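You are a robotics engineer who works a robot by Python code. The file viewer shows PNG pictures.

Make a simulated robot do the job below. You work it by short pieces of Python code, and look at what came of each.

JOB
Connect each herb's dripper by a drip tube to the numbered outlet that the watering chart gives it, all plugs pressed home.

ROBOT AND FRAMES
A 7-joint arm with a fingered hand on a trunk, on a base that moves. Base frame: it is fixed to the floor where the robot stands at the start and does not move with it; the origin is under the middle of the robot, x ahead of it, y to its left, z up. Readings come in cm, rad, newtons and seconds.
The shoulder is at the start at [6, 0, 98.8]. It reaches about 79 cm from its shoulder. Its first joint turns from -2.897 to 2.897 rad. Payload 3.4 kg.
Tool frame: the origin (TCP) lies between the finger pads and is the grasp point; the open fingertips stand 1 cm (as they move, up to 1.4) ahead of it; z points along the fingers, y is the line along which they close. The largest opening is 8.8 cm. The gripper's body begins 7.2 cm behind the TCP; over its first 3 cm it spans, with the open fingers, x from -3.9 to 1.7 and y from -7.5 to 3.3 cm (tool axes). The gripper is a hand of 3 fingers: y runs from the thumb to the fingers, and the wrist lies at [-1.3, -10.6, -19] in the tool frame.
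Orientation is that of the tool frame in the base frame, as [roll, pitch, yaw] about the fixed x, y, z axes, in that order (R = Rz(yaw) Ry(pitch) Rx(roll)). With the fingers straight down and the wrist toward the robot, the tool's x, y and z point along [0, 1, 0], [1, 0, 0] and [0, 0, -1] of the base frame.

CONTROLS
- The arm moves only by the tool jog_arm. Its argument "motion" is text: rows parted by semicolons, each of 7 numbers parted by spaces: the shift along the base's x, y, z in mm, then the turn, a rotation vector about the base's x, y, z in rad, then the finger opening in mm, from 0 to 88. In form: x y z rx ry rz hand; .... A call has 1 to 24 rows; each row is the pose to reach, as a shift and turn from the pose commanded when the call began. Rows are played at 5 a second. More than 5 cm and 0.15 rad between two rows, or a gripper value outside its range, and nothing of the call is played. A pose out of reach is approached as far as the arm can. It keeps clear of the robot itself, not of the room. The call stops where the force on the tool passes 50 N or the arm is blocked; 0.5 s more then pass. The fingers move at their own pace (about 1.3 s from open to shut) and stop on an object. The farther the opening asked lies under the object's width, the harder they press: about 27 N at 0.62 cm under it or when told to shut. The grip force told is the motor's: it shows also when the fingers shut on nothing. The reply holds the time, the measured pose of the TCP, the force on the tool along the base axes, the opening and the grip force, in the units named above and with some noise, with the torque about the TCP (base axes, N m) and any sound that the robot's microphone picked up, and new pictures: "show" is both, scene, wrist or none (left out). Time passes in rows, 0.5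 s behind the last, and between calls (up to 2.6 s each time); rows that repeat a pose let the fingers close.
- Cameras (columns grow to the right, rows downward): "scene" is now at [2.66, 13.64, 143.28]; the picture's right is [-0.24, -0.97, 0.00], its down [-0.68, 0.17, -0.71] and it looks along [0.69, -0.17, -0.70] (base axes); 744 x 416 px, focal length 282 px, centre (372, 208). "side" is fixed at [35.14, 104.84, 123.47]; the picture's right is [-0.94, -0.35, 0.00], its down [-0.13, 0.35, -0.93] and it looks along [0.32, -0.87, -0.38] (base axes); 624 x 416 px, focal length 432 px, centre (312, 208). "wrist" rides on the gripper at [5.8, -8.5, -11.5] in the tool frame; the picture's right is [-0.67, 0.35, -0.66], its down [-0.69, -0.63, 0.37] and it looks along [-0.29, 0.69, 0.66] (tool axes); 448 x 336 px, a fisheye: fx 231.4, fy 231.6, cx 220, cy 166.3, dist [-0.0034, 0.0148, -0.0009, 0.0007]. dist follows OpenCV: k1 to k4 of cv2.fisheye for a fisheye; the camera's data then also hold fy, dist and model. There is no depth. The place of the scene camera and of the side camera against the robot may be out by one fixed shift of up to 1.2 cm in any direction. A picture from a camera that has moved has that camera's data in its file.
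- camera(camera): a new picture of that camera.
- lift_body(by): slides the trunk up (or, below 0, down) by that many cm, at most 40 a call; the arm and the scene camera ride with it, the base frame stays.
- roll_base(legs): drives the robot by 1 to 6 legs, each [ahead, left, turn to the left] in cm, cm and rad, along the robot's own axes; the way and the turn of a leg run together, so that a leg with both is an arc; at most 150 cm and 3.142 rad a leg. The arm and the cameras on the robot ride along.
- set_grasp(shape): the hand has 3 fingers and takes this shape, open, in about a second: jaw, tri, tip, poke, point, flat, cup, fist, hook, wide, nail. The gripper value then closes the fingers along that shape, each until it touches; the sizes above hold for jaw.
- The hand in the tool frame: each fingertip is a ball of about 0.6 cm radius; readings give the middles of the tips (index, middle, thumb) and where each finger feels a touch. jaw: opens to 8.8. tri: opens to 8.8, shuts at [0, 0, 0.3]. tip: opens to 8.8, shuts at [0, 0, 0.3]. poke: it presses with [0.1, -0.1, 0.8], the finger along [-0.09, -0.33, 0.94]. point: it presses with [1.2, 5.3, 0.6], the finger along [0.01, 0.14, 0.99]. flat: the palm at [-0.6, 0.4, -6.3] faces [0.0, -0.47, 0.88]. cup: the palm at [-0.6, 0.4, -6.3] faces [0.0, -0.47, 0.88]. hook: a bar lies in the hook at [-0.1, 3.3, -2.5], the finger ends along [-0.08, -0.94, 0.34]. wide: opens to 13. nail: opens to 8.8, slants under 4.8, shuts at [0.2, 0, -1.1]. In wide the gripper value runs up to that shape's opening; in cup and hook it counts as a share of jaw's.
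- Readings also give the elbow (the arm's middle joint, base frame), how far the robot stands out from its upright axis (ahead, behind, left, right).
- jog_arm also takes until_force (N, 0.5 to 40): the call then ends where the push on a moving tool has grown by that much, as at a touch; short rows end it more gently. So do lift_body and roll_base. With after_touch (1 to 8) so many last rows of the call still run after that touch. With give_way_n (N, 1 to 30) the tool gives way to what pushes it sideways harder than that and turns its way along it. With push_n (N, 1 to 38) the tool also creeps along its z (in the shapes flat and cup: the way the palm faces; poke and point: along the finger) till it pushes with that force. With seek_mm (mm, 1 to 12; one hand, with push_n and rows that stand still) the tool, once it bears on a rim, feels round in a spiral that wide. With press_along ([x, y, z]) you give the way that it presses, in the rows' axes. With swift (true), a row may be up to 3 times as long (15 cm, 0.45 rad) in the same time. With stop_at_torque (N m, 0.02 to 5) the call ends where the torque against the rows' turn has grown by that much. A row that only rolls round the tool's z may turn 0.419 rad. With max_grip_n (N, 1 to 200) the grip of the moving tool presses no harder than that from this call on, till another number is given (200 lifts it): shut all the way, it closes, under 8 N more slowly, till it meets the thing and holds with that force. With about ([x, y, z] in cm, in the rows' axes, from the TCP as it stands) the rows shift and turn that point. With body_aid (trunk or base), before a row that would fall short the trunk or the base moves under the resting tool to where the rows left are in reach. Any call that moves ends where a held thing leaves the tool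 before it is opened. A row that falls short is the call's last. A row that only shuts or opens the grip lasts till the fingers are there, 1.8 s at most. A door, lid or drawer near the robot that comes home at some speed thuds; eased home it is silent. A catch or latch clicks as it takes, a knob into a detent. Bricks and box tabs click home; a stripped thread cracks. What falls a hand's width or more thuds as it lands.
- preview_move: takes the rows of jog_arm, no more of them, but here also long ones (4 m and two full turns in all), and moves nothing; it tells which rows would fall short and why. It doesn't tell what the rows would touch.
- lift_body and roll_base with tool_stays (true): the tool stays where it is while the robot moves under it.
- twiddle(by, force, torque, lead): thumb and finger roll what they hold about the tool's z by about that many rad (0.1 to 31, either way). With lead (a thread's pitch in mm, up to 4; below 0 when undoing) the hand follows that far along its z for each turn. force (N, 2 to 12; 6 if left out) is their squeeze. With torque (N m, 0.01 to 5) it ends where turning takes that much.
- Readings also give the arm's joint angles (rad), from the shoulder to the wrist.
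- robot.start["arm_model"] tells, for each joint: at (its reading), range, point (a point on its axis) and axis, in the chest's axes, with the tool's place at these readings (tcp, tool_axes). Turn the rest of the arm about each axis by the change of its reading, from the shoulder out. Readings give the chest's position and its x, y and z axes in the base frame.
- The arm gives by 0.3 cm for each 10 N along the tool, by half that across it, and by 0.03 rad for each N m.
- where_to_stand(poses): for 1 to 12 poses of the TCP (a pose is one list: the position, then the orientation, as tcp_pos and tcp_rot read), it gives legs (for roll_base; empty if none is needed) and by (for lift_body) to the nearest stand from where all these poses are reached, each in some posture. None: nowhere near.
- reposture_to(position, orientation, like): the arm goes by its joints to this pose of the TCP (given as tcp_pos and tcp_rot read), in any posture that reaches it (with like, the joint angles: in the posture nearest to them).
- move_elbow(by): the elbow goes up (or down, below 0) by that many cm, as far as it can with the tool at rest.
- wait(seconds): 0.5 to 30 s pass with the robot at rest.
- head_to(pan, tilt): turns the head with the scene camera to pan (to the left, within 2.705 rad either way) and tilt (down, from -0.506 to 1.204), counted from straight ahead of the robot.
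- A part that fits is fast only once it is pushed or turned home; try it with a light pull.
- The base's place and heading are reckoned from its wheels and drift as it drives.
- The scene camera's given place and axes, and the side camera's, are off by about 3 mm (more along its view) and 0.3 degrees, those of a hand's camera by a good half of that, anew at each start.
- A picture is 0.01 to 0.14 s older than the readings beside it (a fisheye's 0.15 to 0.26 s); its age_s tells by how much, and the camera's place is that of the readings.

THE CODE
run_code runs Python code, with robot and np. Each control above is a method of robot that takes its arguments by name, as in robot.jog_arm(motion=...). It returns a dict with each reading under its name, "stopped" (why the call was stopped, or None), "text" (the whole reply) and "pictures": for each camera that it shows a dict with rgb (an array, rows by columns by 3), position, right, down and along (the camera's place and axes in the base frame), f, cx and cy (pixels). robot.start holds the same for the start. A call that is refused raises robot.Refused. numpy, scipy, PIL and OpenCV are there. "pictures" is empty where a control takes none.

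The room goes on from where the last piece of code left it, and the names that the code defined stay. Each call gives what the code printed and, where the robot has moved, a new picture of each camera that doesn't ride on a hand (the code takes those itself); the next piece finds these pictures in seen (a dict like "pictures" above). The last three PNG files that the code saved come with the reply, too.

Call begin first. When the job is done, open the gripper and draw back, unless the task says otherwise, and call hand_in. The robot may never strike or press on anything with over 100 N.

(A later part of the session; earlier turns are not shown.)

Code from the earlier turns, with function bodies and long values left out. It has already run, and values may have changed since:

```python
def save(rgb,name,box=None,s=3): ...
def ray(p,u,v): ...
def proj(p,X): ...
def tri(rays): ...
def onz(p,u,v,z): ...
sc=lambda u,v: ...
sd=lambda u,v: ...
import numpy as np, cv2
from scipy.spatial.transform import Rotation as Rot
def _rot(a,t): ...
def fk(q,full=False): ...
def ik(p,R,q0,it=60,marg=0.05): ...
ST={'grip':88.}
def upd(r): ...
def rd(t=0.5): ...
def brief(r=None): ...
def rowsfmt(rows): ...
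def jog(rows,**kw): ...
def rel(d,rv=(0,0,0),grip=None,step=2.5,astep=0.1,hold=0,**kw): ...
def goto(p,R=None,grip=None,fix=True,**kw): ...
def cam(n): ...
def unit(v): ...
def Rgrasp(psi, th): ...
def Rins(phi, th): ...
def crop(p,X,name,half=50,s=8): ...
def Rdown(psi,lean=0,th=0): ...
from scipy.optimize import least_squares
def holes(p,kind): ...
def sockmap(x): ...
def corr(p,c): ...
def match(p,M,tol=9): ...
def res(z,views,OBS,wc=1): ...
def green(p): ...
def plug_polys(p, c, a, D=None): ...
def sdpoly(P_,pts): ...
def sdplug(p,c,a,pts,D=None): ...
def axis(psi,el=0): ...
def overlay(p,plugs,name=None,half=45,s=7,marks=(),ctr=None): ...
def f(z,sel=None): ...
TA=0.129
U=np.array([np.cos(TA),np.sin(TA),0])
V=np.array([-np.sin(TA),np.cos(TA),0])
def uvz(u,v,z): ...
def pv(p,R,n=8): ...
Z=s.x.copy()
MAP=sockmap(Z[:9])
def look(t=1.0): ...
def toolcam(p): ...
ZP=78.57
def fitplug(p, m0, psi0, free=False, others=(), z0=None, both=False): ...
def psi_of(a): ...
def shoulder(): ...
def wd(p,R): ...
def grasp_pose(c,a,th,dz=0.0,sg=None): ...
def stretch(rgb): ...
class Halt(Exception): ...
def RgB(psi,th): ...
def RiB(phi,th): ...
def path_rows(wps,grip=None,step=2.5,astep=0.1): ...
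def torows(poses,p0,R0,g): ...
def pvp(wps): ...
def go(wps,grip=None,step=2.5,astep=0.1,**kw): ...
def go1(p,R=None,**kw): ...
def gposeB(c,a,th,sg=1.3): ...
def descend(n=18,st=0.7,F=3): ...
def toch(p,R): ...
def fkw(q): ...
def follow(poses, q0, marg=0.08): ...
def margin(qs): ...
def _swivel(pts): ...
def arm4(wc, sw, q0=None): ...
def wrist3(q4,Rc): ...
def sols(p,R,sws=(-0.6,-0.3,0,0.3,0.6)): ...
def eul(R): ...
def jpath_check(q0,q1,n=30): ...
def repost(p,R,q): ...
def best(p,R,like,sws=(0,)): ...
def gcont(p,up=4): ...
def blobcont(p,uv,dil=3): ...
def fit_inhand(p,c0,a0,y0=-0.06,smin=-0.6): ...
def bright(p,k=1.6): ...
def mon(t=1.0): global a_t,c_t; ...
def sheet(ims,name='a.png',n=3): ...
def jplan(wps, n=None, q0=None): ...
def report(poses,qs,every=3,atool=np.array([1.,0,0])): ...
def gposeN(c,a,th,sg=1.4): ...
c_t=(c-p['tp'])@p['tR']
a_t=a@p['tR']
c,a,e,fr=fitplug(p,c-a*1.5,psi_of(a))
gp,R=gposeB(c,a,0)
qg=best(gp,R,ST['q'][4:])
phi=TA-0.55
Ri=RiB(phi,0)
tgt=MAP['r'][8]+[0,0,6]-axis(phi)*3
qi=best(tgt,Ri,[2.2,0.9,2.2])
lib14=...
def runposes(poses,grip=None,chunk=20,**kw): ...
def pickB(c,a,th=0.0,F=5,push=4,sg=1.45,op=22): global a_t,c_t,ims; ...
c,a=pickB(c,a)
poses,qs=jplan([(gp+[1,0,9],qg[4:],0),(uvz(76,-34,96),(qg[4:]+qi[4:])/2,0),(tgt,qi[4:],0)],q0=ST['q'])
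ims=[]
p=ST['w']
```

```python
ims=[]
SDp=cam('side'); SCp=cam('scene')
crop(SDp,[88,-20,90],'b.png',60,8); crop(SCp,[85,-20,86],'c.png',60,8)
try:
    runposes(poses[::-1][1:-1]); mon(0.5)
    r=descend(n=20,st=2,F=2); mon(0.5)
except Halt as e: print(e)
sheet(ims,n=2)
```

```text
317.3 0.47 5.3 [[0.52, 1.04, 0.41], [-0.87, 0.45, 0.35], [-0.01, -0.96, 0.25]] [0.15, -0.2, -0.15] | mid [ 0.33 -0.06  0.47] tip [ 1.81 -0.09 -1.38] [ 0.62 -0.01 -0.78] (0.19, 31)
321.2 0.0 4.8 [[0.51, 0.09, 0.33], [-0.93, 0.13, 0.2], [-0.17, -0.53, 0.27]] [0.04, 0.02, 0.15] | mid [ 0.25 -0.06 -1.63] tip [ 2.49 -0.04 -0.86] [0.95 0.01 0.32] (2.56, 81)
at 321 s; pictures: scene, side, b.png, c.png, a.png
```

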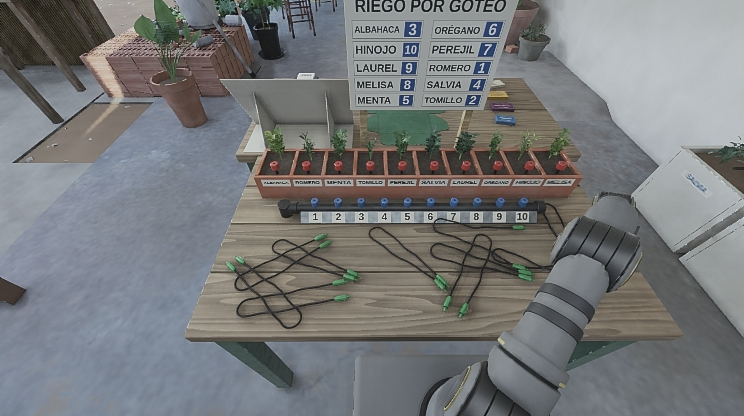

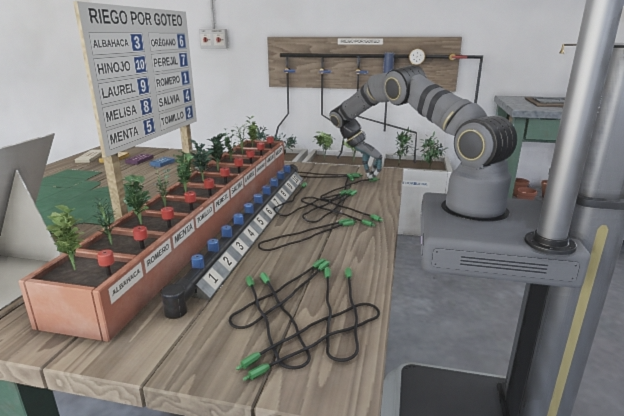

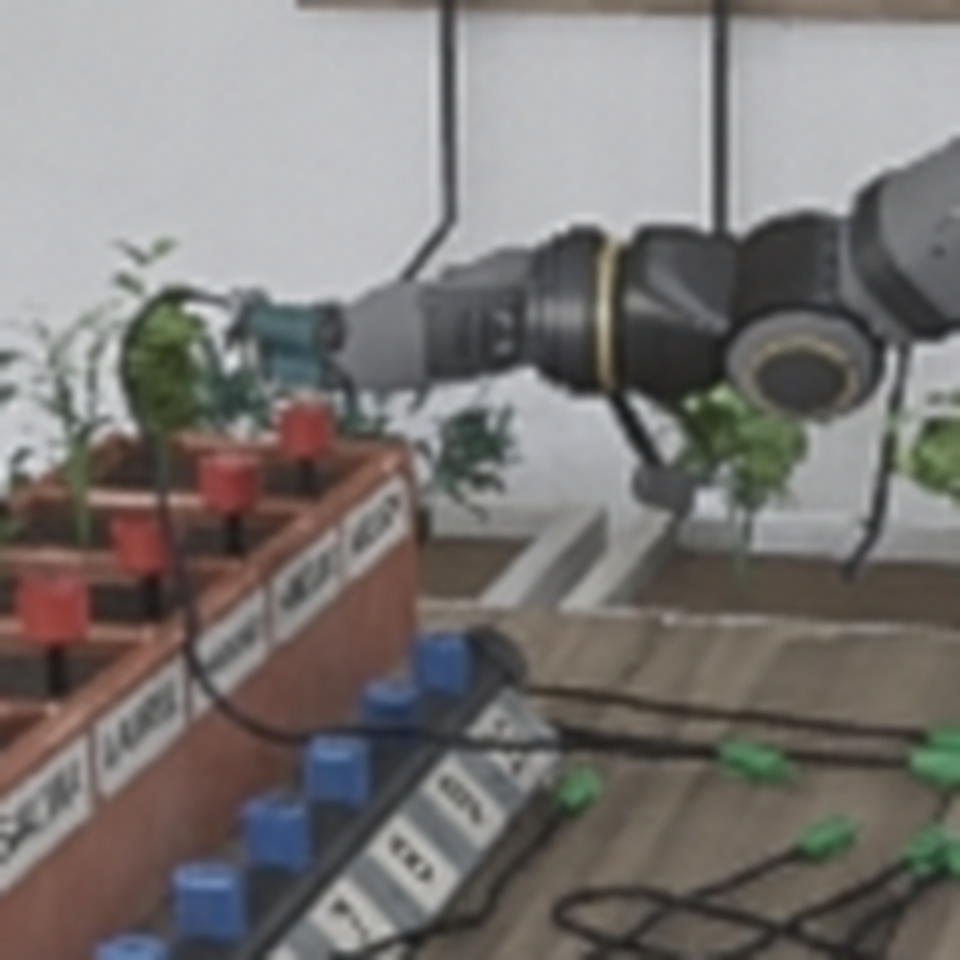

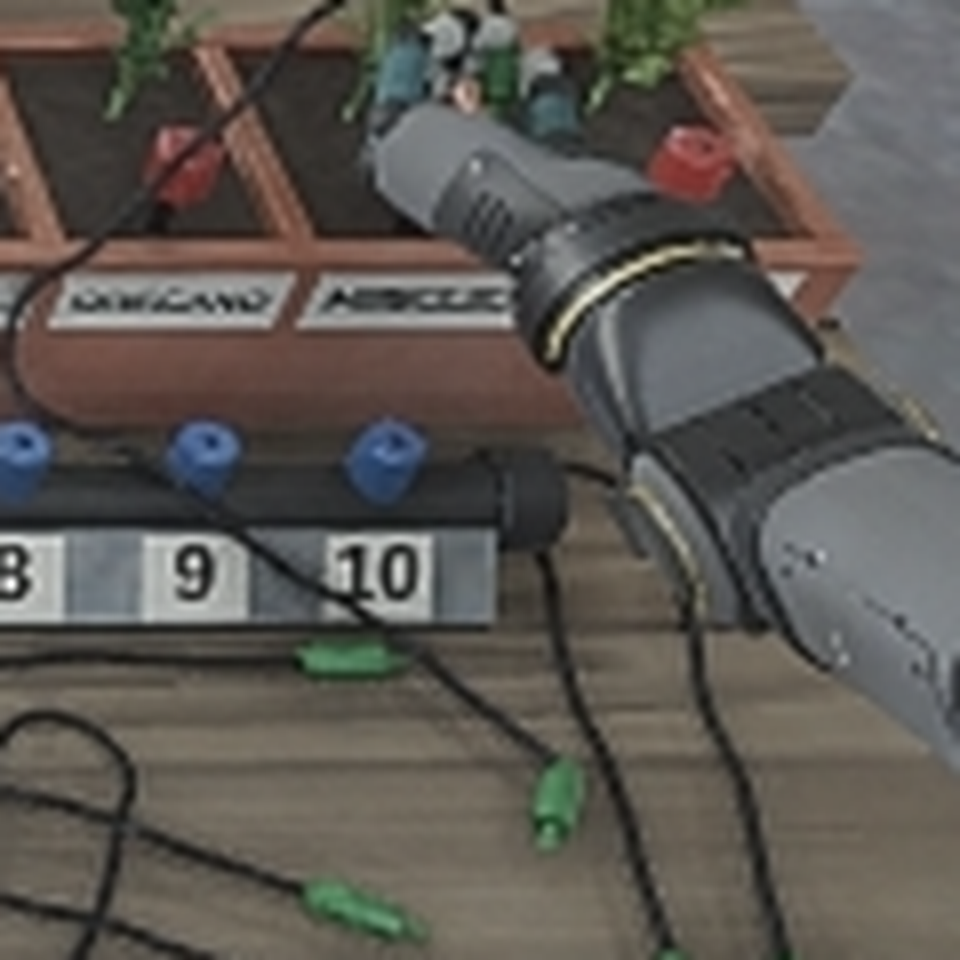

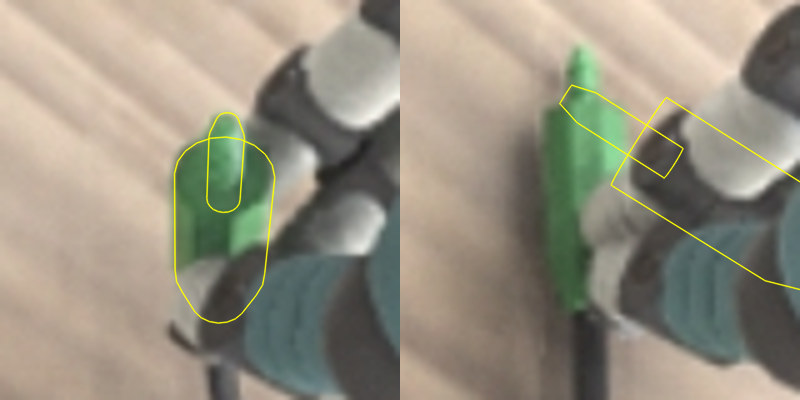

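```python
r=rel([0,0,3],step=1); r=rel([0,0,7],grip=22); p=look(); brief(); save(bright(p,1.2)['rgb'],'a.png',None,3)
```

```text
{'stopped': None, 'tcp_pos': [63.67, -30.6, 90.23], 'tcp_rot': [-3.102, -0.032, -1.541], 'wrist_force': [-0.6, -0.2, -0.4], 'moment': [0.01, 0.01, -0.05], 'width': 2.24, 'grip_force': 0.1, 'joint angles': [0.682, 0.894, -0.195, 0.99, -0.267, 1.709, 2.429]} {'mean force': [0.07, 0.3, 0.23]}
at 327 s; pictures: scene, side, a.png
```

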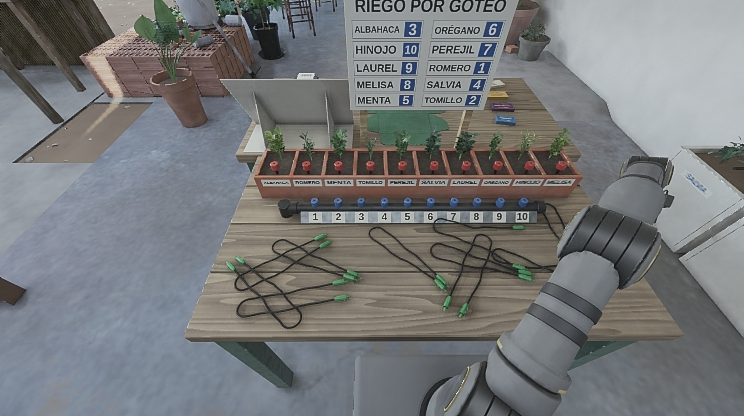

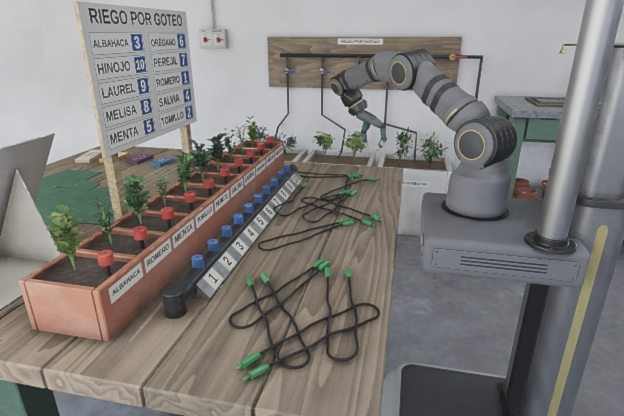

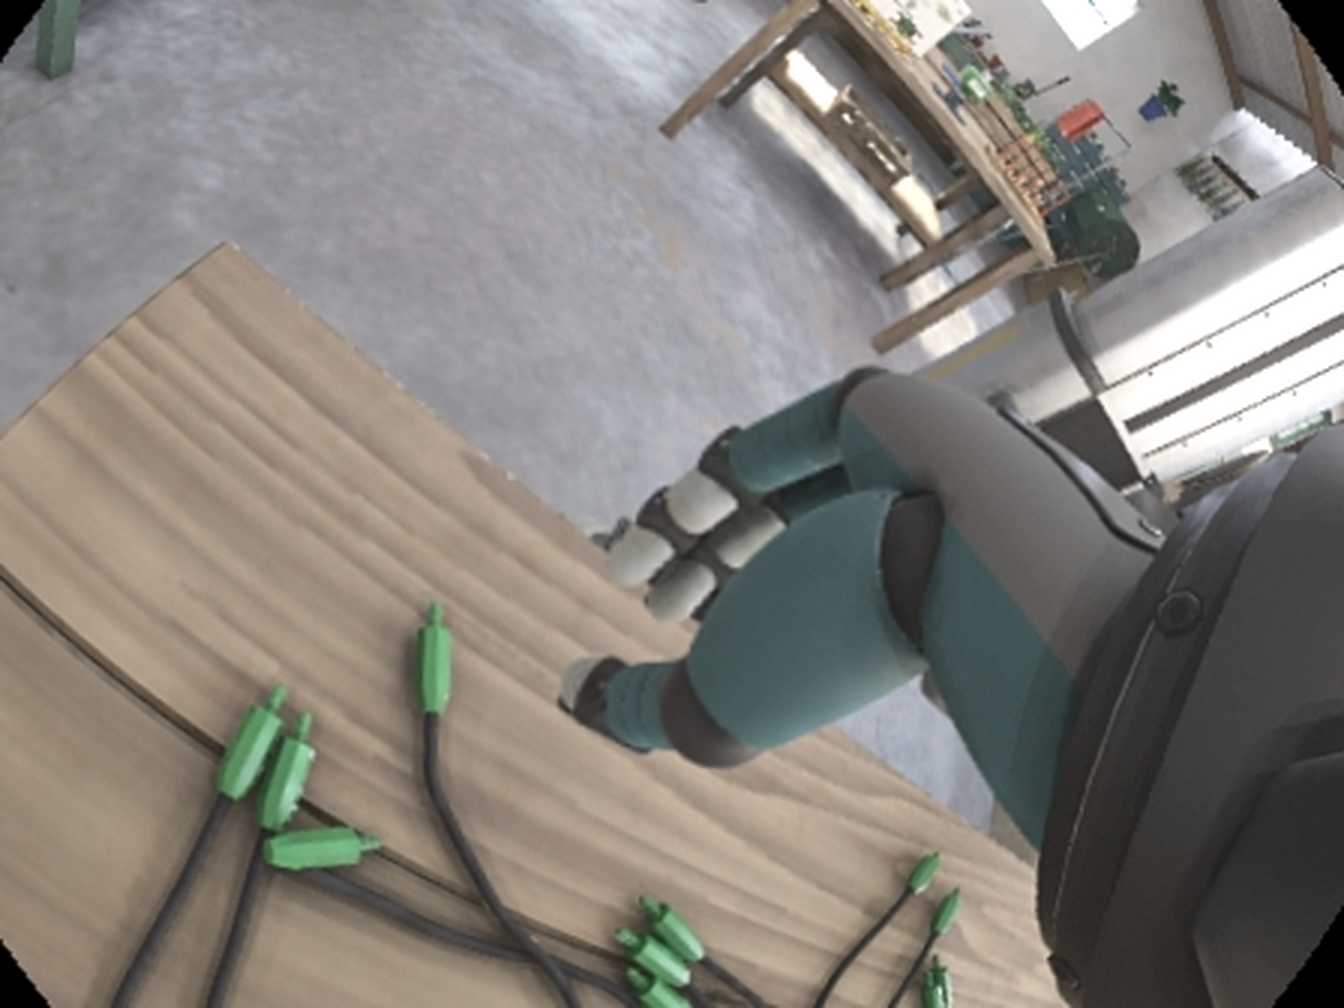

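```python
m=onz(p,434/3,668/3,ZP); t=onz(p,436/3,610/3,ZP); c,a,e,fr=fitplug(p,m,psi_of(t-m)); print(c,psi_of(a),e,fr)
for nm,R in (('A',Rgrasp(psi_of(a),0)),('B',RgB(psi_of(a),0))):
    print(nm)
    for q,sw,m in sols(c,R): print(q,sw,round(m,2))
save(bright(p,1.2)['rgb'],'a.png',(60,220,200,336),8)
```

```text
[ 61.89 -32.06  78.57] -2.521399095850854 0.41032226495428215 1.0
A
[ 0.23  0.81 -0.88  2.01  1.94  0.41 -1.49] -0.6 0.56
[ 0.23  0.81 -0.88  2.01 -1.2  -0.41  1.66] -0.6 0.56
[ 0.55  0.64 -0.51  2.01  2.07  0.2  -1.81] -0.3 0.56
[ 0.55  0.64 -0.51  2.01 -1.07 -0.2   1.33] -0.3 0.56
[ 1.01  0.57  0.    2.01 -2.67  0.09  2.72] 0 0.19
[ 1.01  0.57  0.    2.01  0.47 -0.09 -0.42] 0 0.56
[ 1.47  0.64  0.51  2.01 -1.98  0.28  1.83] 0.3 0.56
[ 1.47  0.64  0.51  2.01  1.16 -0.28 -1.31] 0.3 0.56
[ 1.78  0.81  0.88  2.01 -1.95  0.5   1.6 ] 0.6 0.56
[ 1.78  0.81  0.88  2.01  1.19 -0.5  -1.54] 0.6 0.56
B
at 327 s; pictures: a.png
```

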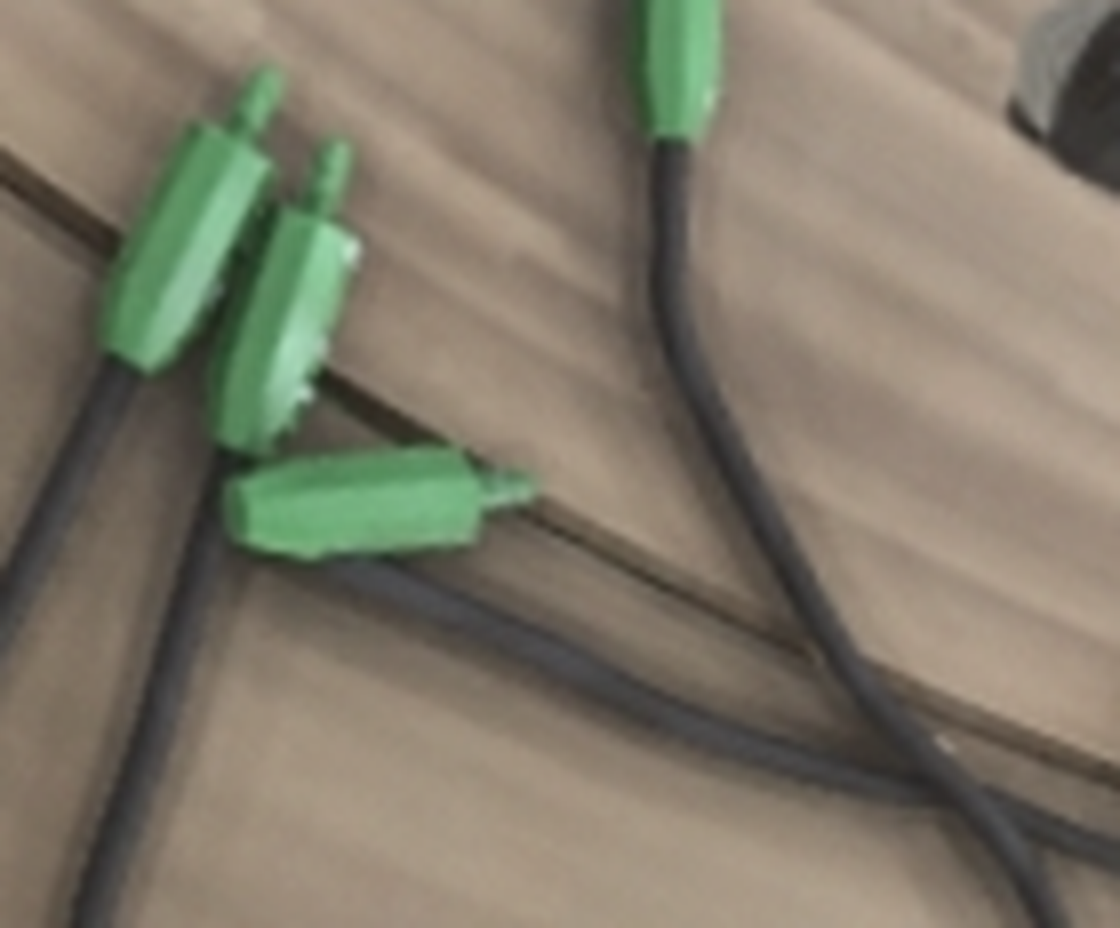

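```python
r=go1([62,-22,100],RgB(-1.5,0))
r=upd(robot.roll_base(legs=[[0,-14,0]])); print(r['robot x, y, heading'],r['stopped']); look()
R=Rdown(-1.44,0.15); tp=np.array([80,-18,103.]); 
for q,sw,m in sols(tp,R,(0,)): print(q,sw,round(m,2),jpath_check(ST['q'],q))
print(ST['q'])
SCp=cam('scene'); print(len(match(SCp,MAP,6)))
crop(SCp,[80,-10,82],'a.png',140,4)
```

```text
[27.12, -10.6, 0.12] None
[ 0.38  0.24  0.    1.53  0.23  0.92 -0.49] 0 1.04 (np.float64(96.5), np.float64(82.5))
[ 0.52  0.55 -0.2   1.23 -0.29  1.88  2.46]
0
at 331 s; pictures: scene, side, a.png
```

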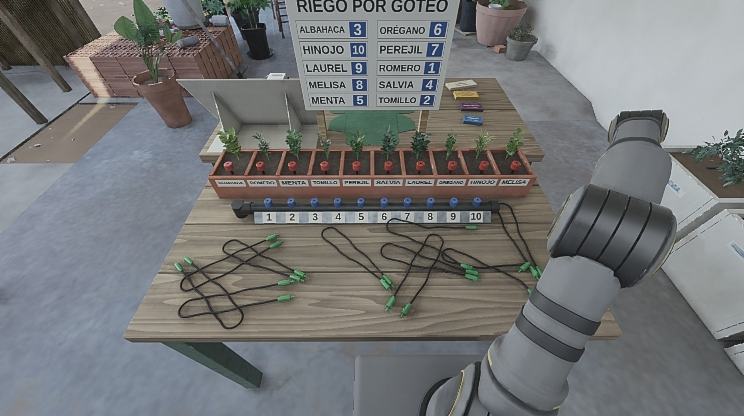

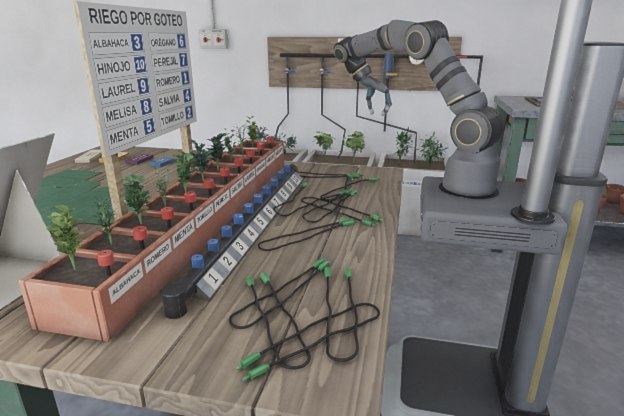

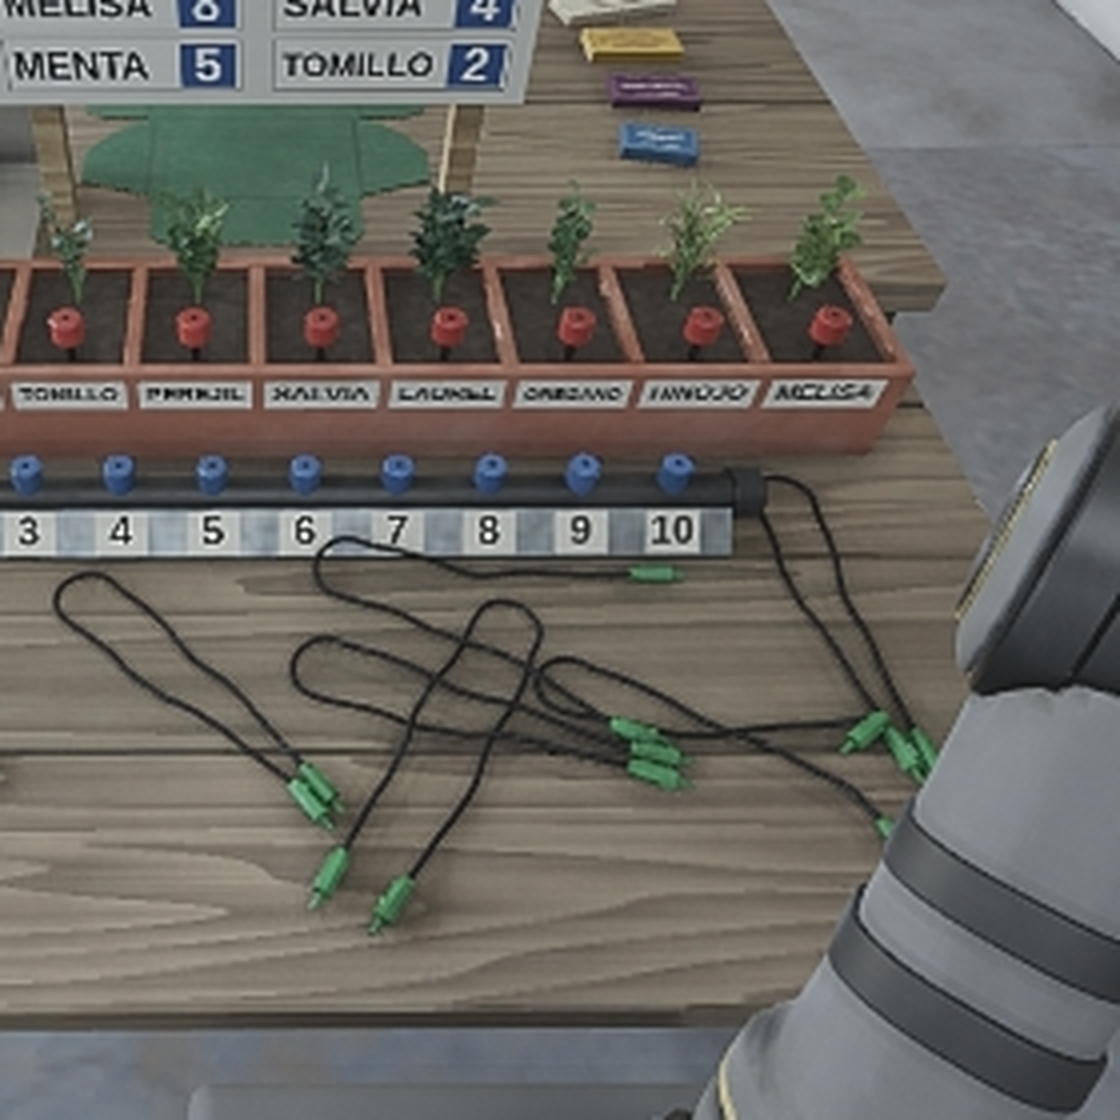

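```python
lib15=r'''
XM=Z[:9].copy()
def xform(X,d):
    x=X.copy(); x[0]+=d[3]; c=X[1:4].copy(); Rz=Rot.from_rotvec([0,0,d[3]]).as_matrix()
    x[1:4]=c+d[:3]; x[5:8]=c+d[:3]+Rz@(X[5:8]-c); return x
def register(views,tol=14):
    global XM,MAP,TA,U,V
    d=np.zeros(4)
    for tl in (tol,5,2.5):
        M=sockmap(xform(XM,d)); OB=[match(p,M,tl) for p in views]
        def f(d):
            M=sockmap(xform(XM,d)); return np.r_[np.concatenate([proj(p,M[k][j])-[u,v] for p,ob in zip(views,OB) for k,j,u,v in ob]),d[2]*3,d[3]*20]
        s=least_squares(f,d,loss='cauchy',f_scale=tl/5); d=s.x
    print('register',np.round(d,3),[len(o) for o in OB],'med',round(float(np.median(np.abs(s.fun))),2))
    XM=xform(XM,d); MAP=sockmap(XM); TA=XM[0]; U=axis(TA); V=axis(TA+np.pi/2); return d
'''
exec(lib15)
q=best(tp,R,[0.2,0.9,-0.5]); r=repost(tp,R,q); 
r=go1([82,-20,97]); v1=look(); r=go1([83,-8,97],Rdown(-1.1,0.25)); v2=look()
d=register([v1,v2])
```

```text
joint path: lowest z, farthest u (np.float64(96.5), np.float64(82.5))
register [ 0.1  -0.1  -0.05 -0.01] [8, 9] med 0.25
at 340 s; pictures: scene, side
```

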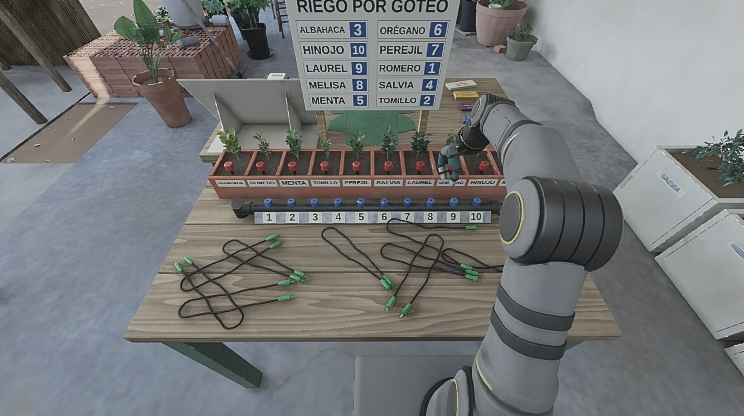

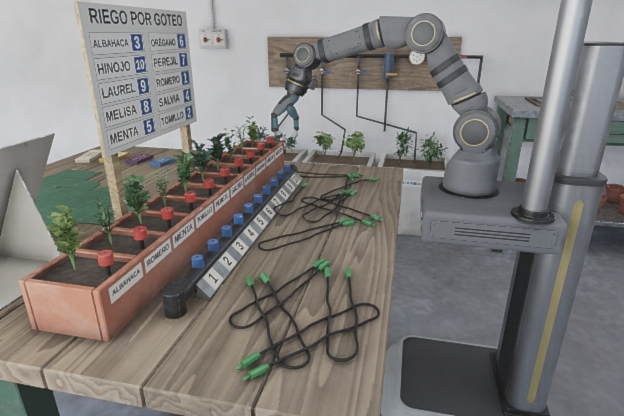

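```python
for dz in (0,22):
  for q,sw,m in sols(c+[0,0,dz],RgB(psi_of(a),0)): print(dz,q,sw,round(m,2),jpath_check(ST['q'],q))
for phi in (TA-0.6,TA-0.3,TA):
  for q,sw,m in sols(MAP['r'][8]+[0,0,1.2],RiB(phi,0),(0,)): print(round(phi,2),q,sw,round(m,2))
```

```text
0 [ 0.32  1.01 -0.73  1.48 -2.49 -1.59 -0.15] -0.6 0.37 (np.float64(76.4), np.float64(94.9))
0 [ 0.54  0.89 -0.39  1.48 -2.74 -1.5   0.01] -0.3 0.13 (np.float64(77.2), np.float64(95.2))
0 [ 0.82  0.85  0.    1.48  0.15  1.45 -2.96] 0 0.04 (np.float64(77.6), np.float64(87.6))
0 [ 1.1   0.89  0.39  1.48 -0.11  1.44 -2.77] 0.3 0.23 (np.float64(77.6), np.float64(87.6))
0 [ 1.33  1.01  0.73  1.48 -0.36  1.48 -2.59] 0.6 0.41 (np.float64(77.6), np.float64(87.6))
0 [ 1.33  1.01  0.73  1.48  2.78 -1.48  0.55] 0.6 0.09 (np.float64(75.5), np.float64(98.2))
22 [ 1.19  0.56  0.55  1.28 -0.02  1.97 -2.69] 0.3 0.04 (np.float64(94.2), np.float64(87.6))
-0.48 [0.39 0.92 0.   1.53 2.6  0.96 1.91] 0 0.26
-0.48 [ 0.39  0.92  0.    1.53 -0.54 -0.96 -1.24] 0 1.04
-0.18 [0.51 1.02 0.   1.33 2.12 1.09 2.22] 0 0.74
-0.18 [ 0.51  1.02  0.    1.33 -1.02 -1.09 -0.92] 0 0.92
0.12 [0.59 1.23 0.   0.92 1.76 1.29 2.53] 0 0.47
0.12 [ 0.59  1.23  0.    0.92 -1.38 -1.29 -0.61] 0 0.71
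at 340 s; pictures: none, as the robot has not moved
```

```python
R=RgB(psi_of(a),0)
qh=best(c+[0,0,8],R,[-0.1,1.5,-2.7],(0.45,)); print(qh)
poses,qs=jplan([([72,-20,97],(ST['q'][4:]+qh[4:])/2,0.3),(c+[0,0,8],qh[4:],0.45)])
report(poses,qs,4)
print(pvp([poses[i] for i in (len(poses)//3,2*len(poses)//3,-1)]))
runposes(poses); p=look(); brief()
c,a,e,fr=fitplug(p,c-a*1.5,psi_of(a)); print(c,psi_of(a),e,fr)
```

```text
[ 1.28  0.79  0.66  1.48 -0.19  1.62 -2.65]
0 [81.99 -9.13 96.93] plug [-0.53  0.85 -0.01] low 95.4 [ 0.29  0.45  0.15  1.42  0.16  0.97 -0.68]
4 [ 77.99 -13.48  96.96] plug [-0.79  0.62 -0.02] low 95.0 [ 0.57  0.41  0.38  1.49  0.09  1.09 -1.05]
8 [ 74.   -17.83  96.99] plug [-0.95  0.31 -0.  ] low 94.9 [ 0.88  0.4   0.64  1.55  0.03  1.22 -1.43]
12 [ 70.16 -22.19  95.1 ] plug [-1.   -0.01  0.06] low 93.2 [ 1.09  0.46  0.75  1.59 -0.04  1.34 -1.81]
16 [ 66.48 -26.58  91.31] plug [-0.94 -0.31  0.11] low 90.1 [ 1.17  0.59  0.72  1.58 -0.11  1.46 -2.18]
20 [ 62.81 -30.96  87.52] plug [-0.84 -0.54  0.04] low 86.5 [ 1.26  0.74  0.67  1.51 -0.18  1.59 -2.56]
21 [ 61.89 -32.06  86.57] plug [-0.81 -0.58  0.  ] low 85.6 [ 1.28  0.79  0.66  1.48 -0.19  1.62 -2.65]
every row is in reach
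{'stopped': None, 'tcp_pos': [62.21, -32.05, 86.75], 'tcp_rot': [-3.138, 0.004, -2.516], 'wrist_force': [0.4, 0.7, -0.2], 'moment': [0.01, 0.01, 0.01], 'width': 2.24, 'grip_force': 0.0, 'joint angles': [0.948, 0.689, 0.185, 1.475, 0.061, 1.604, -2.861]} {'mean force': [-0.35, 0.27, -0.25]}
[ 61.91 -32.24  78.57] -2.5368408354552243 0.3640158079859524 1.0
at 347 s; pictures: scene, side
```

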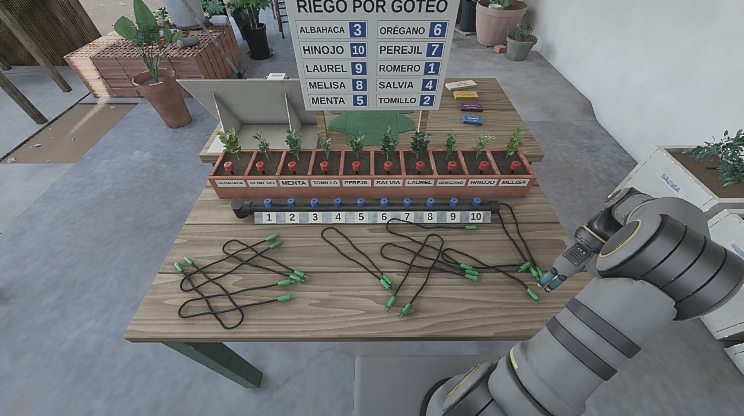

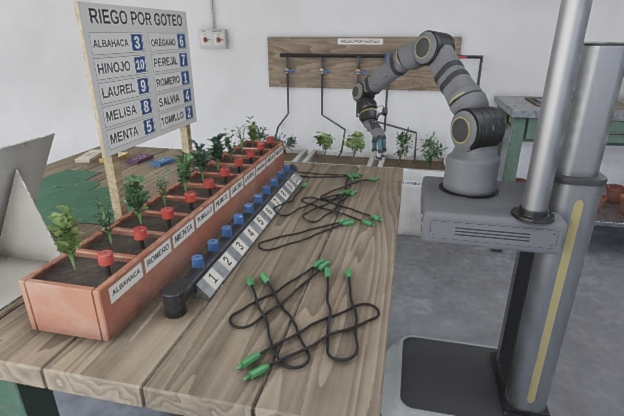

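```python
lib16=r'''
def y_center(p):
    t=p['tips']; return float(((t[0,1]+t[1,1])/2+t[2,1])/2+0.05)
def mon(t=1.0):
    global c_t,a_t
    p=look(t); h=fit_inhand(p,c_t,a_t,y0=0.6*y_center(p)-0.02); r=ST['r']
    if h: c_t,a_t=h[:2]
    print(r['time_s'],r['width'],r['grip_force'],p['tips'].tolist(),r.get('touch'),'\n    mid',c_t-a_t*1.3,'tip',c_t+a_t*1.07,a_t,h and h[2:])
    ims.append(overlay(bright(toolcam(p),1.3),[(c_t,a_t)],half=40,s=5,ctr=np.array([0.8,0,0.3])))
    return h
def pickB(c,a,th=0.0,F=200,ask=6,push=2,sg=1.25,op=22):
    global ims,c_t,a_t
    gp,R=gposeB(c,a,th,sg)
    r=go1(gp+[0,0,1.8],R,grip=op); p=look(); c,a,e,fr=fitplug(p,c-a*1.5,psi_of(a)); print('fit',c,round(psi_of(a),3),round(e,2),round(fr,2))
    gp,R=gposeB(c,a,th,sg)
    r=go1(gp+[0,0,0.6],R); p=look(); c,a,e,fr=fitplug(p,c-a*1.5,psi_of(a)); gp,R=gposeB(c,a,th,sg); print('err',ST['p']-gp,round(e,2),round(fr,2))
    d=gp-ST['p']; rv=Rot.from_matrix(R@ST['R'].T).as_rotvec()
    r=jog([[d[0]*10,d[1]*10,-0.7*(i+1),*rv,op] for i in range(16)],until_force=2.5)
    p=look(0.5); c,a,e,fr=fitplug(p,c-a*1.5,psi_of(a)); c_t=(c-p['tp'])@p['tR']; a_t=a@p['tR']
    print('down',ST['p']-gp,'tool',c_t,a_t,ST['r'].get('touch')); ims=[overlay(bright(p,1.3),[(c,a)],half=40,s=5)]
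    r=jog([[0,0,0,0,0,0,op]]*2+[[0,0,0,0,0,0,ask]]*4,max_grip_n=F,push_n=push); print(r['width'],r['grip_force'],r.get('touch'),r['stopped'],ST['p']-gp)
    return c,a
'''
exec(lib16)
c,a=pickB(c,a); mon(0.5)
r=rel([0,0,1.5],step=0.6); mon(0.5); mon(5)
if ST['r']['width']>0.4:
    r=rel([0,0,5.5],step=1.5); mon(0.5); mon(6)
sheet(ims)
```

```text
fit [ 61.86 -32.17  78.57] -2.533 0.24 0.77
err [-0.06 -0.03  0.72] 0.3 0.72
down [ 0.17 -0.    0.16] tool [1.23 0.03 0.46] [ 1.    0.01 -0.  ] [[0.83, 1.92, 1.0], None, [0.36, -2.14, 1.0]]
0.78 8.0 [[0.63, 0.56, 0.49], [-0.93, 0.28, 0.22], [-0.02, -0.79, 0.43]] None [0.09 0.04 0.15]
357.1 0.87 12.9 [[0.41, 0.79, 0.24], [-0.93, 0.88, 0.33], [0.02, -1.24, 0.2]] [[0.57, 0.53, 0.43], [-0.79, 0.48, 0.37], [0.06, -0.82, 0.44]] 
    mid [-0.03 -0.1   0.28] tip [ 2.33 -0.03  0.35] [1.   0.03 0.03] (0.21, 69)
359.0 0.73 6.6 [[0.54, 0.8, 0.29], [-0.82, 0.89, 0.43], [-0.06, -1.16, 0.2]] [[0.45, 0.48, 0.33], [-0.85, 0.52, 0.31], [0.02, -0.63, 0.32]] 
    mid [-0.04 -0.08  0.29] tip [ 2.33 -0.03  0.37] [1.   0.02 0.03] (0.17, 67)
364.0 0.67 4.5 [[0.46, 0.82, 0.41], [-0.82, 0.7, 0.42], [-0.06, -1.16, 0.2]] [[0.53, 0.43, 0.33], [-0.78, 0.45, 0.31], [0.05, -0.71, 0.28]] 
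    mid [-0.05 -0.11  0.35] tip [ 2.32 -0.02  0.33] [ 1.    0.04 -0.01] (0.23, 67)
365.9 0.72 4.1 [[0.55, 0.97, 0.32], [-0.89, 0.81, 0.32], [0.11, -1.13, 0.28]] [[0.5, 0.5, 0.31], [-0.83, 0.42, 0.29], [0.01, -0.69, 0.29]] 
    mid [-0.02 -0.06  0.41] tip [2.34 0.01 0.26] [ 1.    0.03 -0.06] (0.24, 67)
372.0 0.79 7.3 [[0.55, 0.97, 0.32], [-1.01, 0.69, 0.28], [-0.06, -1.24, 0.22]] [[0.45, 0.49, 0.29], [-0.94, 0.39, 0.35], [0.0, -0.78, 0.3]] 
    mid [-0.04 -0.11  0.35] tip [ 2.31 -0.01  0.07] [ 0.99  0.04 -0.12] (0.24, 68)
at 372 s; pictures: scene, side, a.png
```

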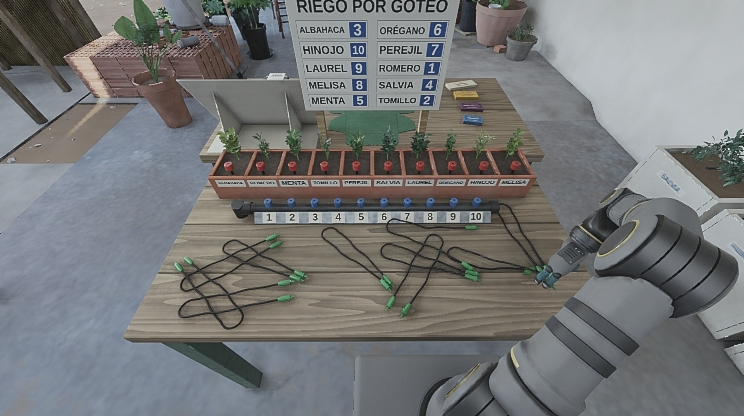

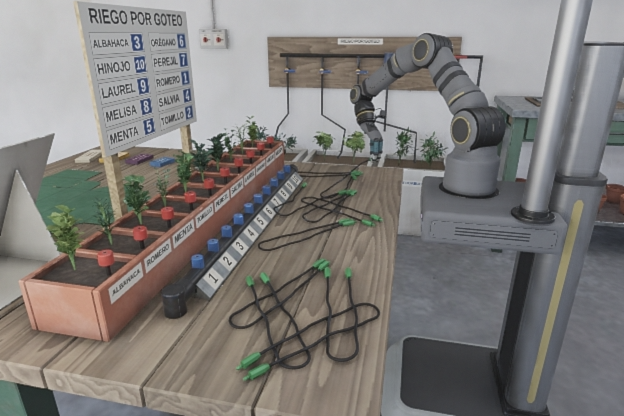

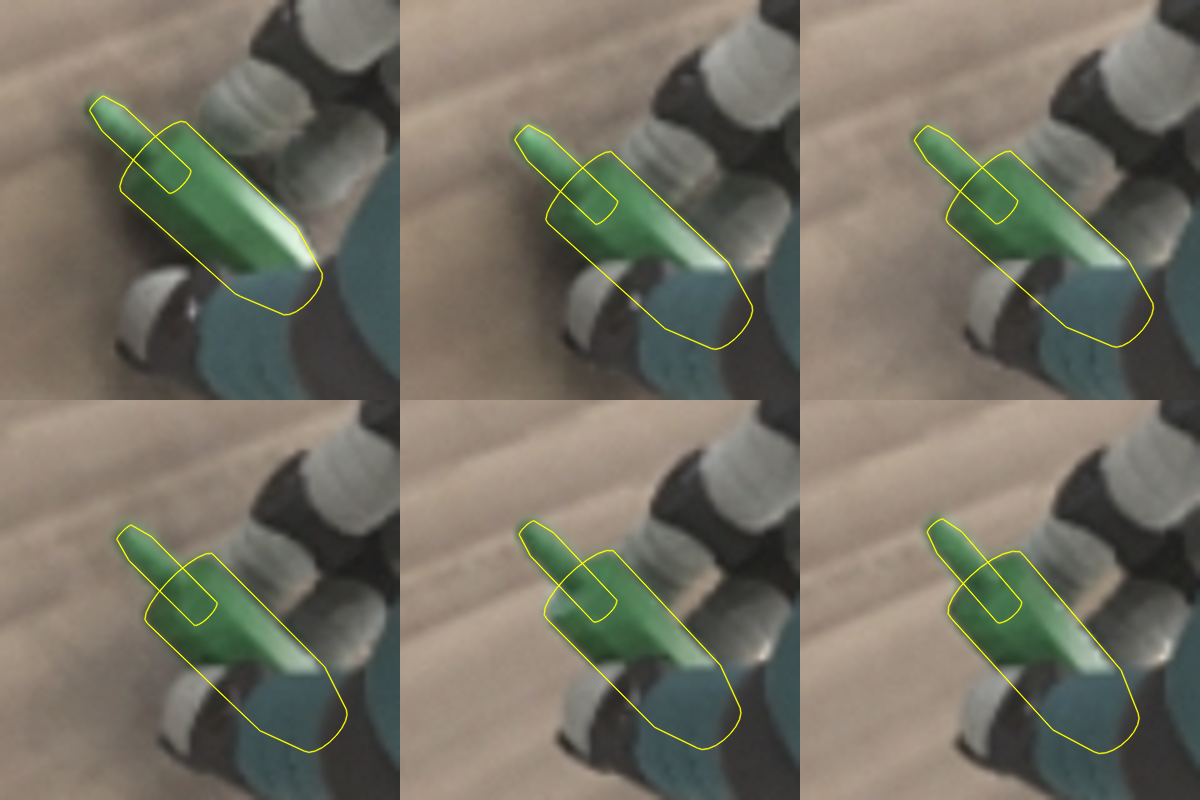

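```python
ims=[]
r=jog([[0,0,0,0,0,0,0]]*2,max_grip_n=13); mon(0.5)
for i in range(5):
    mon(3)
    if ST['r']['width']<0.5 or abs(a_t[2])>0.35: break
sheet(ims)
```

```text
373.2 0.66 12.7 [[0.53, 0.8, 0.25], [-0.87, 0.79, 0.38], [-0.07, -1.08, 0.19]] [[0.5, 0.46, 0.31], [-0.8, 0.43, 0.33], [0.03, -0.71, 0.14]] 
    mid [-0.03 -0.07  0.29] tip [2.32 0.05 0.01] [ 0.99  0.05 -0.12] (0.24, 69)
376.2 0.66 12.9 [[0.53, 0.8, 0.25], [-0.87, 0.79, 0.38], [-0.07, -1.08, 0.19]] [[0.43, 0.51, 0.32], [-0.87, 0.36, 0.33], [-0.01, -0.71, 0.25]] 
    mid [-0.03 -0.07  0.3 ] tip [ 2.32  0.03 -0.  ] [ 0.99  0.04 -0.13] (0.27, 68)
379.2 0.66 13.8 [[0.53, 0.8, 0.25], [-0.91, 0.68, 0.3], [-0.07, -1.08, 0.19]] [[0.53, 0.51, 0.29], [-0.94, 0.45, 0.36], [-0.04, -0.72, 0.22]] 
    mid [-0.02 -0.09  0.27] tip [ 2.33  0.01 -0.02] [ 0.99  0.04 -0.13] (0.28, 68)
382.2 0.6 13.4 [[0.53, 0.8, 0.25], [-0.91, 0.68, 0.3], [-0.07, -1.25, 0.15]] [[0.52, 0.41, 0.3], [-0.92, 0.35, 0.29], [-0.1, -0.77, 0.25]] 
    mid [-0.07 -0.14  0.25] tip [ 2.29 -0.05  0.  ] [ 0.99  0.04 -0.1 ] (0.2, 67)
385.2 0.64 13.1 [[0.53, 0.8, 0.25], [-0.91, 0.68, 0.3], [0.05, -1.07, 0.28]] [[0.43, 0.42, 0.32], [-0.94, 0.41, 0.29], [-0.02, -0.83, 0.19]] 
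    mid [-0.05 -0.09  0.3 ] tip [2.3  0.02 0.03] [ 0.99  0.05 -0.11] (0.19, 69)
388.2 0.64 12.8 [[0.53, 0.8, 0.25], [-0.91, 0.68, 0.3], [0.05, -1.07, 0.28]] [[0.53, 0.41, 0.28], [-0.93, 0.41, 0.31], [0.03, -0.81, 0.25]] 
    mid [-0.06 -0.09  0.29] tip [2.3  0.02 0.04] [ 0.99  0.05 -0.11] (0.22, 69)
at 388 s; pictures: scene, side, a.png
```

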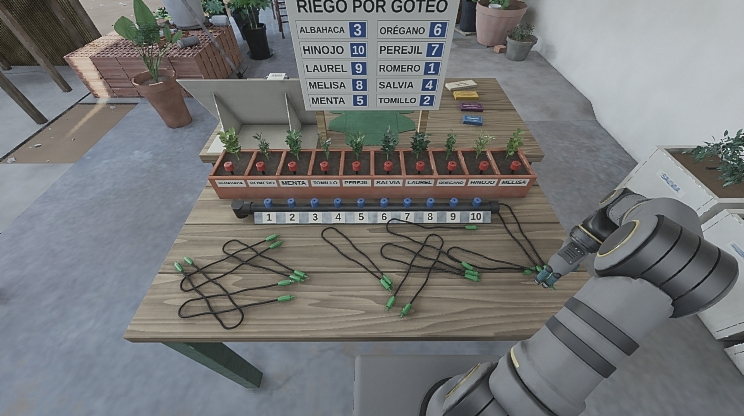

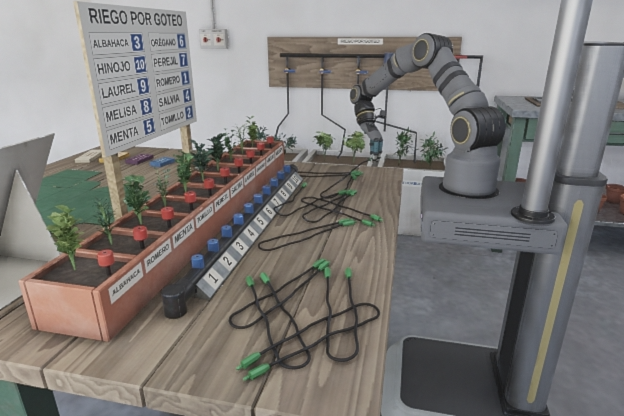

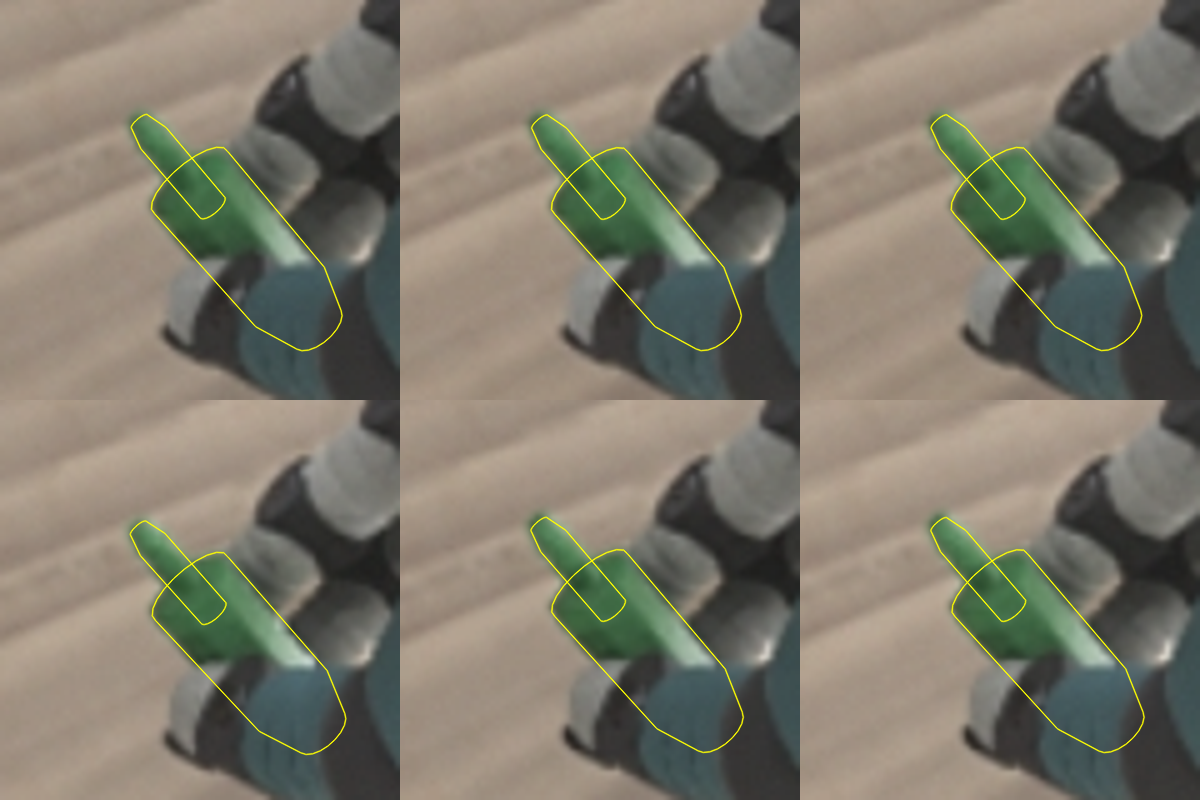

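```python
phi=TA-0.45; Ri=RiB(phi,0); tgt=MAP['r'][8]+[0,0,7]-axis(phi)*3
for q,sw,m in sols(tgt,Ri): print(q,sw,round(m,2))
qi=best(tgt,Ri,[-0.8,-1,-1.1]); w0=ST['q'][4:]
poses,qs=jplan([(uvz(70,-38,91),w0*0.7+qi[4:]*0.3,0.1),(uvz(82,-35,97),w0*0.3+qi[4:]*0.7,0),(tgt,qi[4:],0)])
report(poses,qs)
print(pvp([poses[i] for i in (len(poses)//4,len(poses)//2,3*len(poses)//4,-1)]))
```

```text
[-0.15  0.91 -0.79  1.67  2.62  1.25  2.44] -0.6 0.24
[-0.15  0.91 -0.79  1.67 -0.52 -1.25 -0.7 ] -0.6 0.76
[ 0.11  0.77 -0.44  1.67  2.47  1.13  2.26] -0.3 0.39
[ 0.11  0.77 -0.44  1.67 -0.67 -1.13 -0.88] -0.3 0.87
[0.45 0.72 0.   1.67 2.34 1.   2.09] 0 0.53
[ 0.45  0.72  0.    1.67 -0.81 -1.   -1.06] 0 0.9
[0.8  0.77 0.44 1.67 2.22 0.84 1.92] 0.3 0.65
[ 0.8   0.77  0.44  1.67 -0.93 -0.84 -1.22] 0.3 0.9
[1.06 0.91 0.79 1.67 2.12 0.67 1.75] 0.6 0.75
[ 1.06  0.91  0.79  1.67 -1.02 -0.67 -1.39] 0.6 0.9
0 [ 64.31 -31.26  86.41] plug [-0.82 -0.57  0.03] low 85.4 [ 0.9   0.66  0.21  1.51  0.04  1.5  -2.76]
3 [ 68.52 -30.35  88.38] plug [-0.84 -0.54  0.05] low 86.0 [ 0.81  0.48  0.25  1.66 -0.06  1.21 -2.56]
6 [ 72.73 -29.44  90.34] plug [-0.87 -0.5  -0.04] low 86.6 [ 0.75  0.36  0.29  1.78 -0.16  0.92 -2.36]
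9 [ 76.23 -28.33  92.09] plug [-0.86 -0.48 -0.2 ] low 87.7 [ 0.69  0.28  0.29  1.9  -0.26  0.63 -2.17]
12 [ 79.37 -27.12  93.73] plug [-0.8  -0.46 -0.39] low 89.2 [ 0.6   0.23  0.23  1.98 -0.35  0.35 -1.97]
15 [ 82.52 -25.91  95.36] plug [-0.68 -0.44 -0.59] low 91.2 [ 0.48  0.23  0.12  2.03 -0.45  0.07 -1.78]
18 [ 85.67 -24.69  97.  ] plug [-0.51 -0.4  -0.76] low 93.5 [ 0.38  0.27  0.    2.03 -0.54 -0.22 -1.59]
21 [ 89.44 -23.    97.19] plug [-0.32 -0.29 -0.9 ] low 94.9 [ 0.41  0.39  0.    1.96 -0.64 -0.51 -1.39]
24 [ 93.22 -21.3   97.38] plug [-0.12 -0.13 -0.98] low 91.8 [ 0.44  0.57  0.    1.82 -0.74 -0.8  -1.19]
26 [ 95.74 -20.17  97.51] plug [-0. -0. -1.] low 89.5 [ 0.45  0.72  0.    1.67 -0.81 -1.   -1.06]
every row is in reach
at 388 s; pictures: scene, side
```

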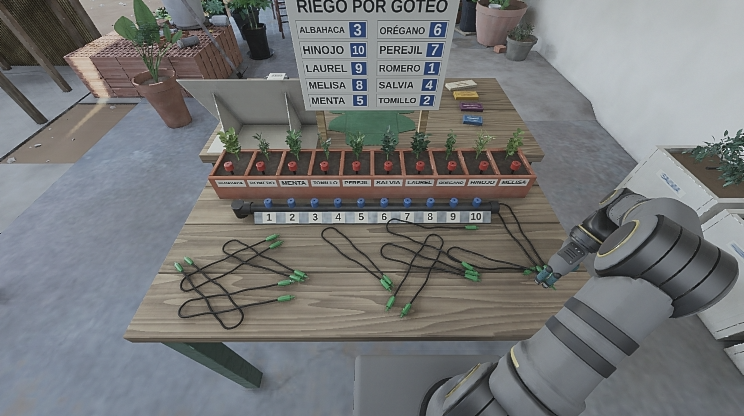

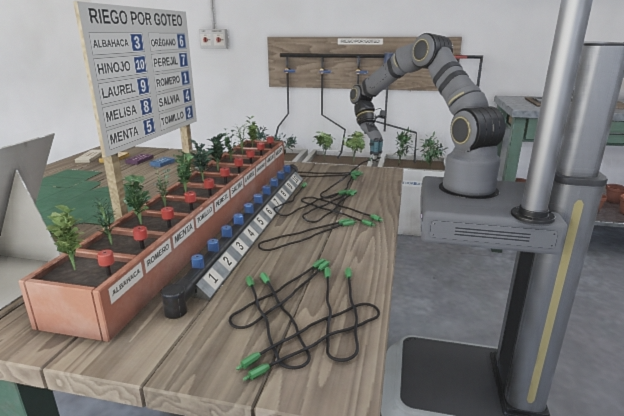

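```python
ims=[]
for seg in (poses[:10],poses[10:18],poses[18:]):
    runposes(seg); mon(0.5)
    if abs(a_t[2])>0.4: break
sheet(ims); save(bright(ST['w'],1.3)['rgb'],'b.png',None,3)
```

```text
391.3 0.64 13.0 [[0.53, 0.8, 0.25], [-0.91, 0.68, 0.3], [0.05, -1.07, 0.28]] [[0.56, 0.54, 0.35], [-0.87, 0.36, 0.31], [0.04, -0.7, 0.22]] 
    mid [-0.04 -0.09  0.32] tip [2.32 0.02 0.09] [ 0.99  0.05 -0.1 ] (0.34, 68)
394.0 0.64 13.0 [[0.53, 0.8, 0.25], [-0.91, 0.68, 0.3], [0.05, -1.07, 0.28]] [[0.49, 0.34, 0.34], [-0.77, 0.43, 0.31], [-0.02, -0.78, 0.3]] 
    mid [-0.02 -0.1   0.35] tip [ 2.34 -0.06  0.13] [ 1.    0.02 -0.09] (0.44, 71)
397.0 0.56 13.1 [[0.53, 0.8, 0.25], [-0.91, 0.68, 0.3], [0.05, -1.07, 0.28]] [[0.53, 0.38, 0.22], [-0.81, 0.33, 0.29], [0.02, -0.79, 0.29]] 
    mid [-0.04 -0.09  0.36] tip [ 2.32 -0.01  0.44] [1.   0.03 0.03] (0.22, 72)
at 397 s; pictures: scene, side, a.png, b.png
```

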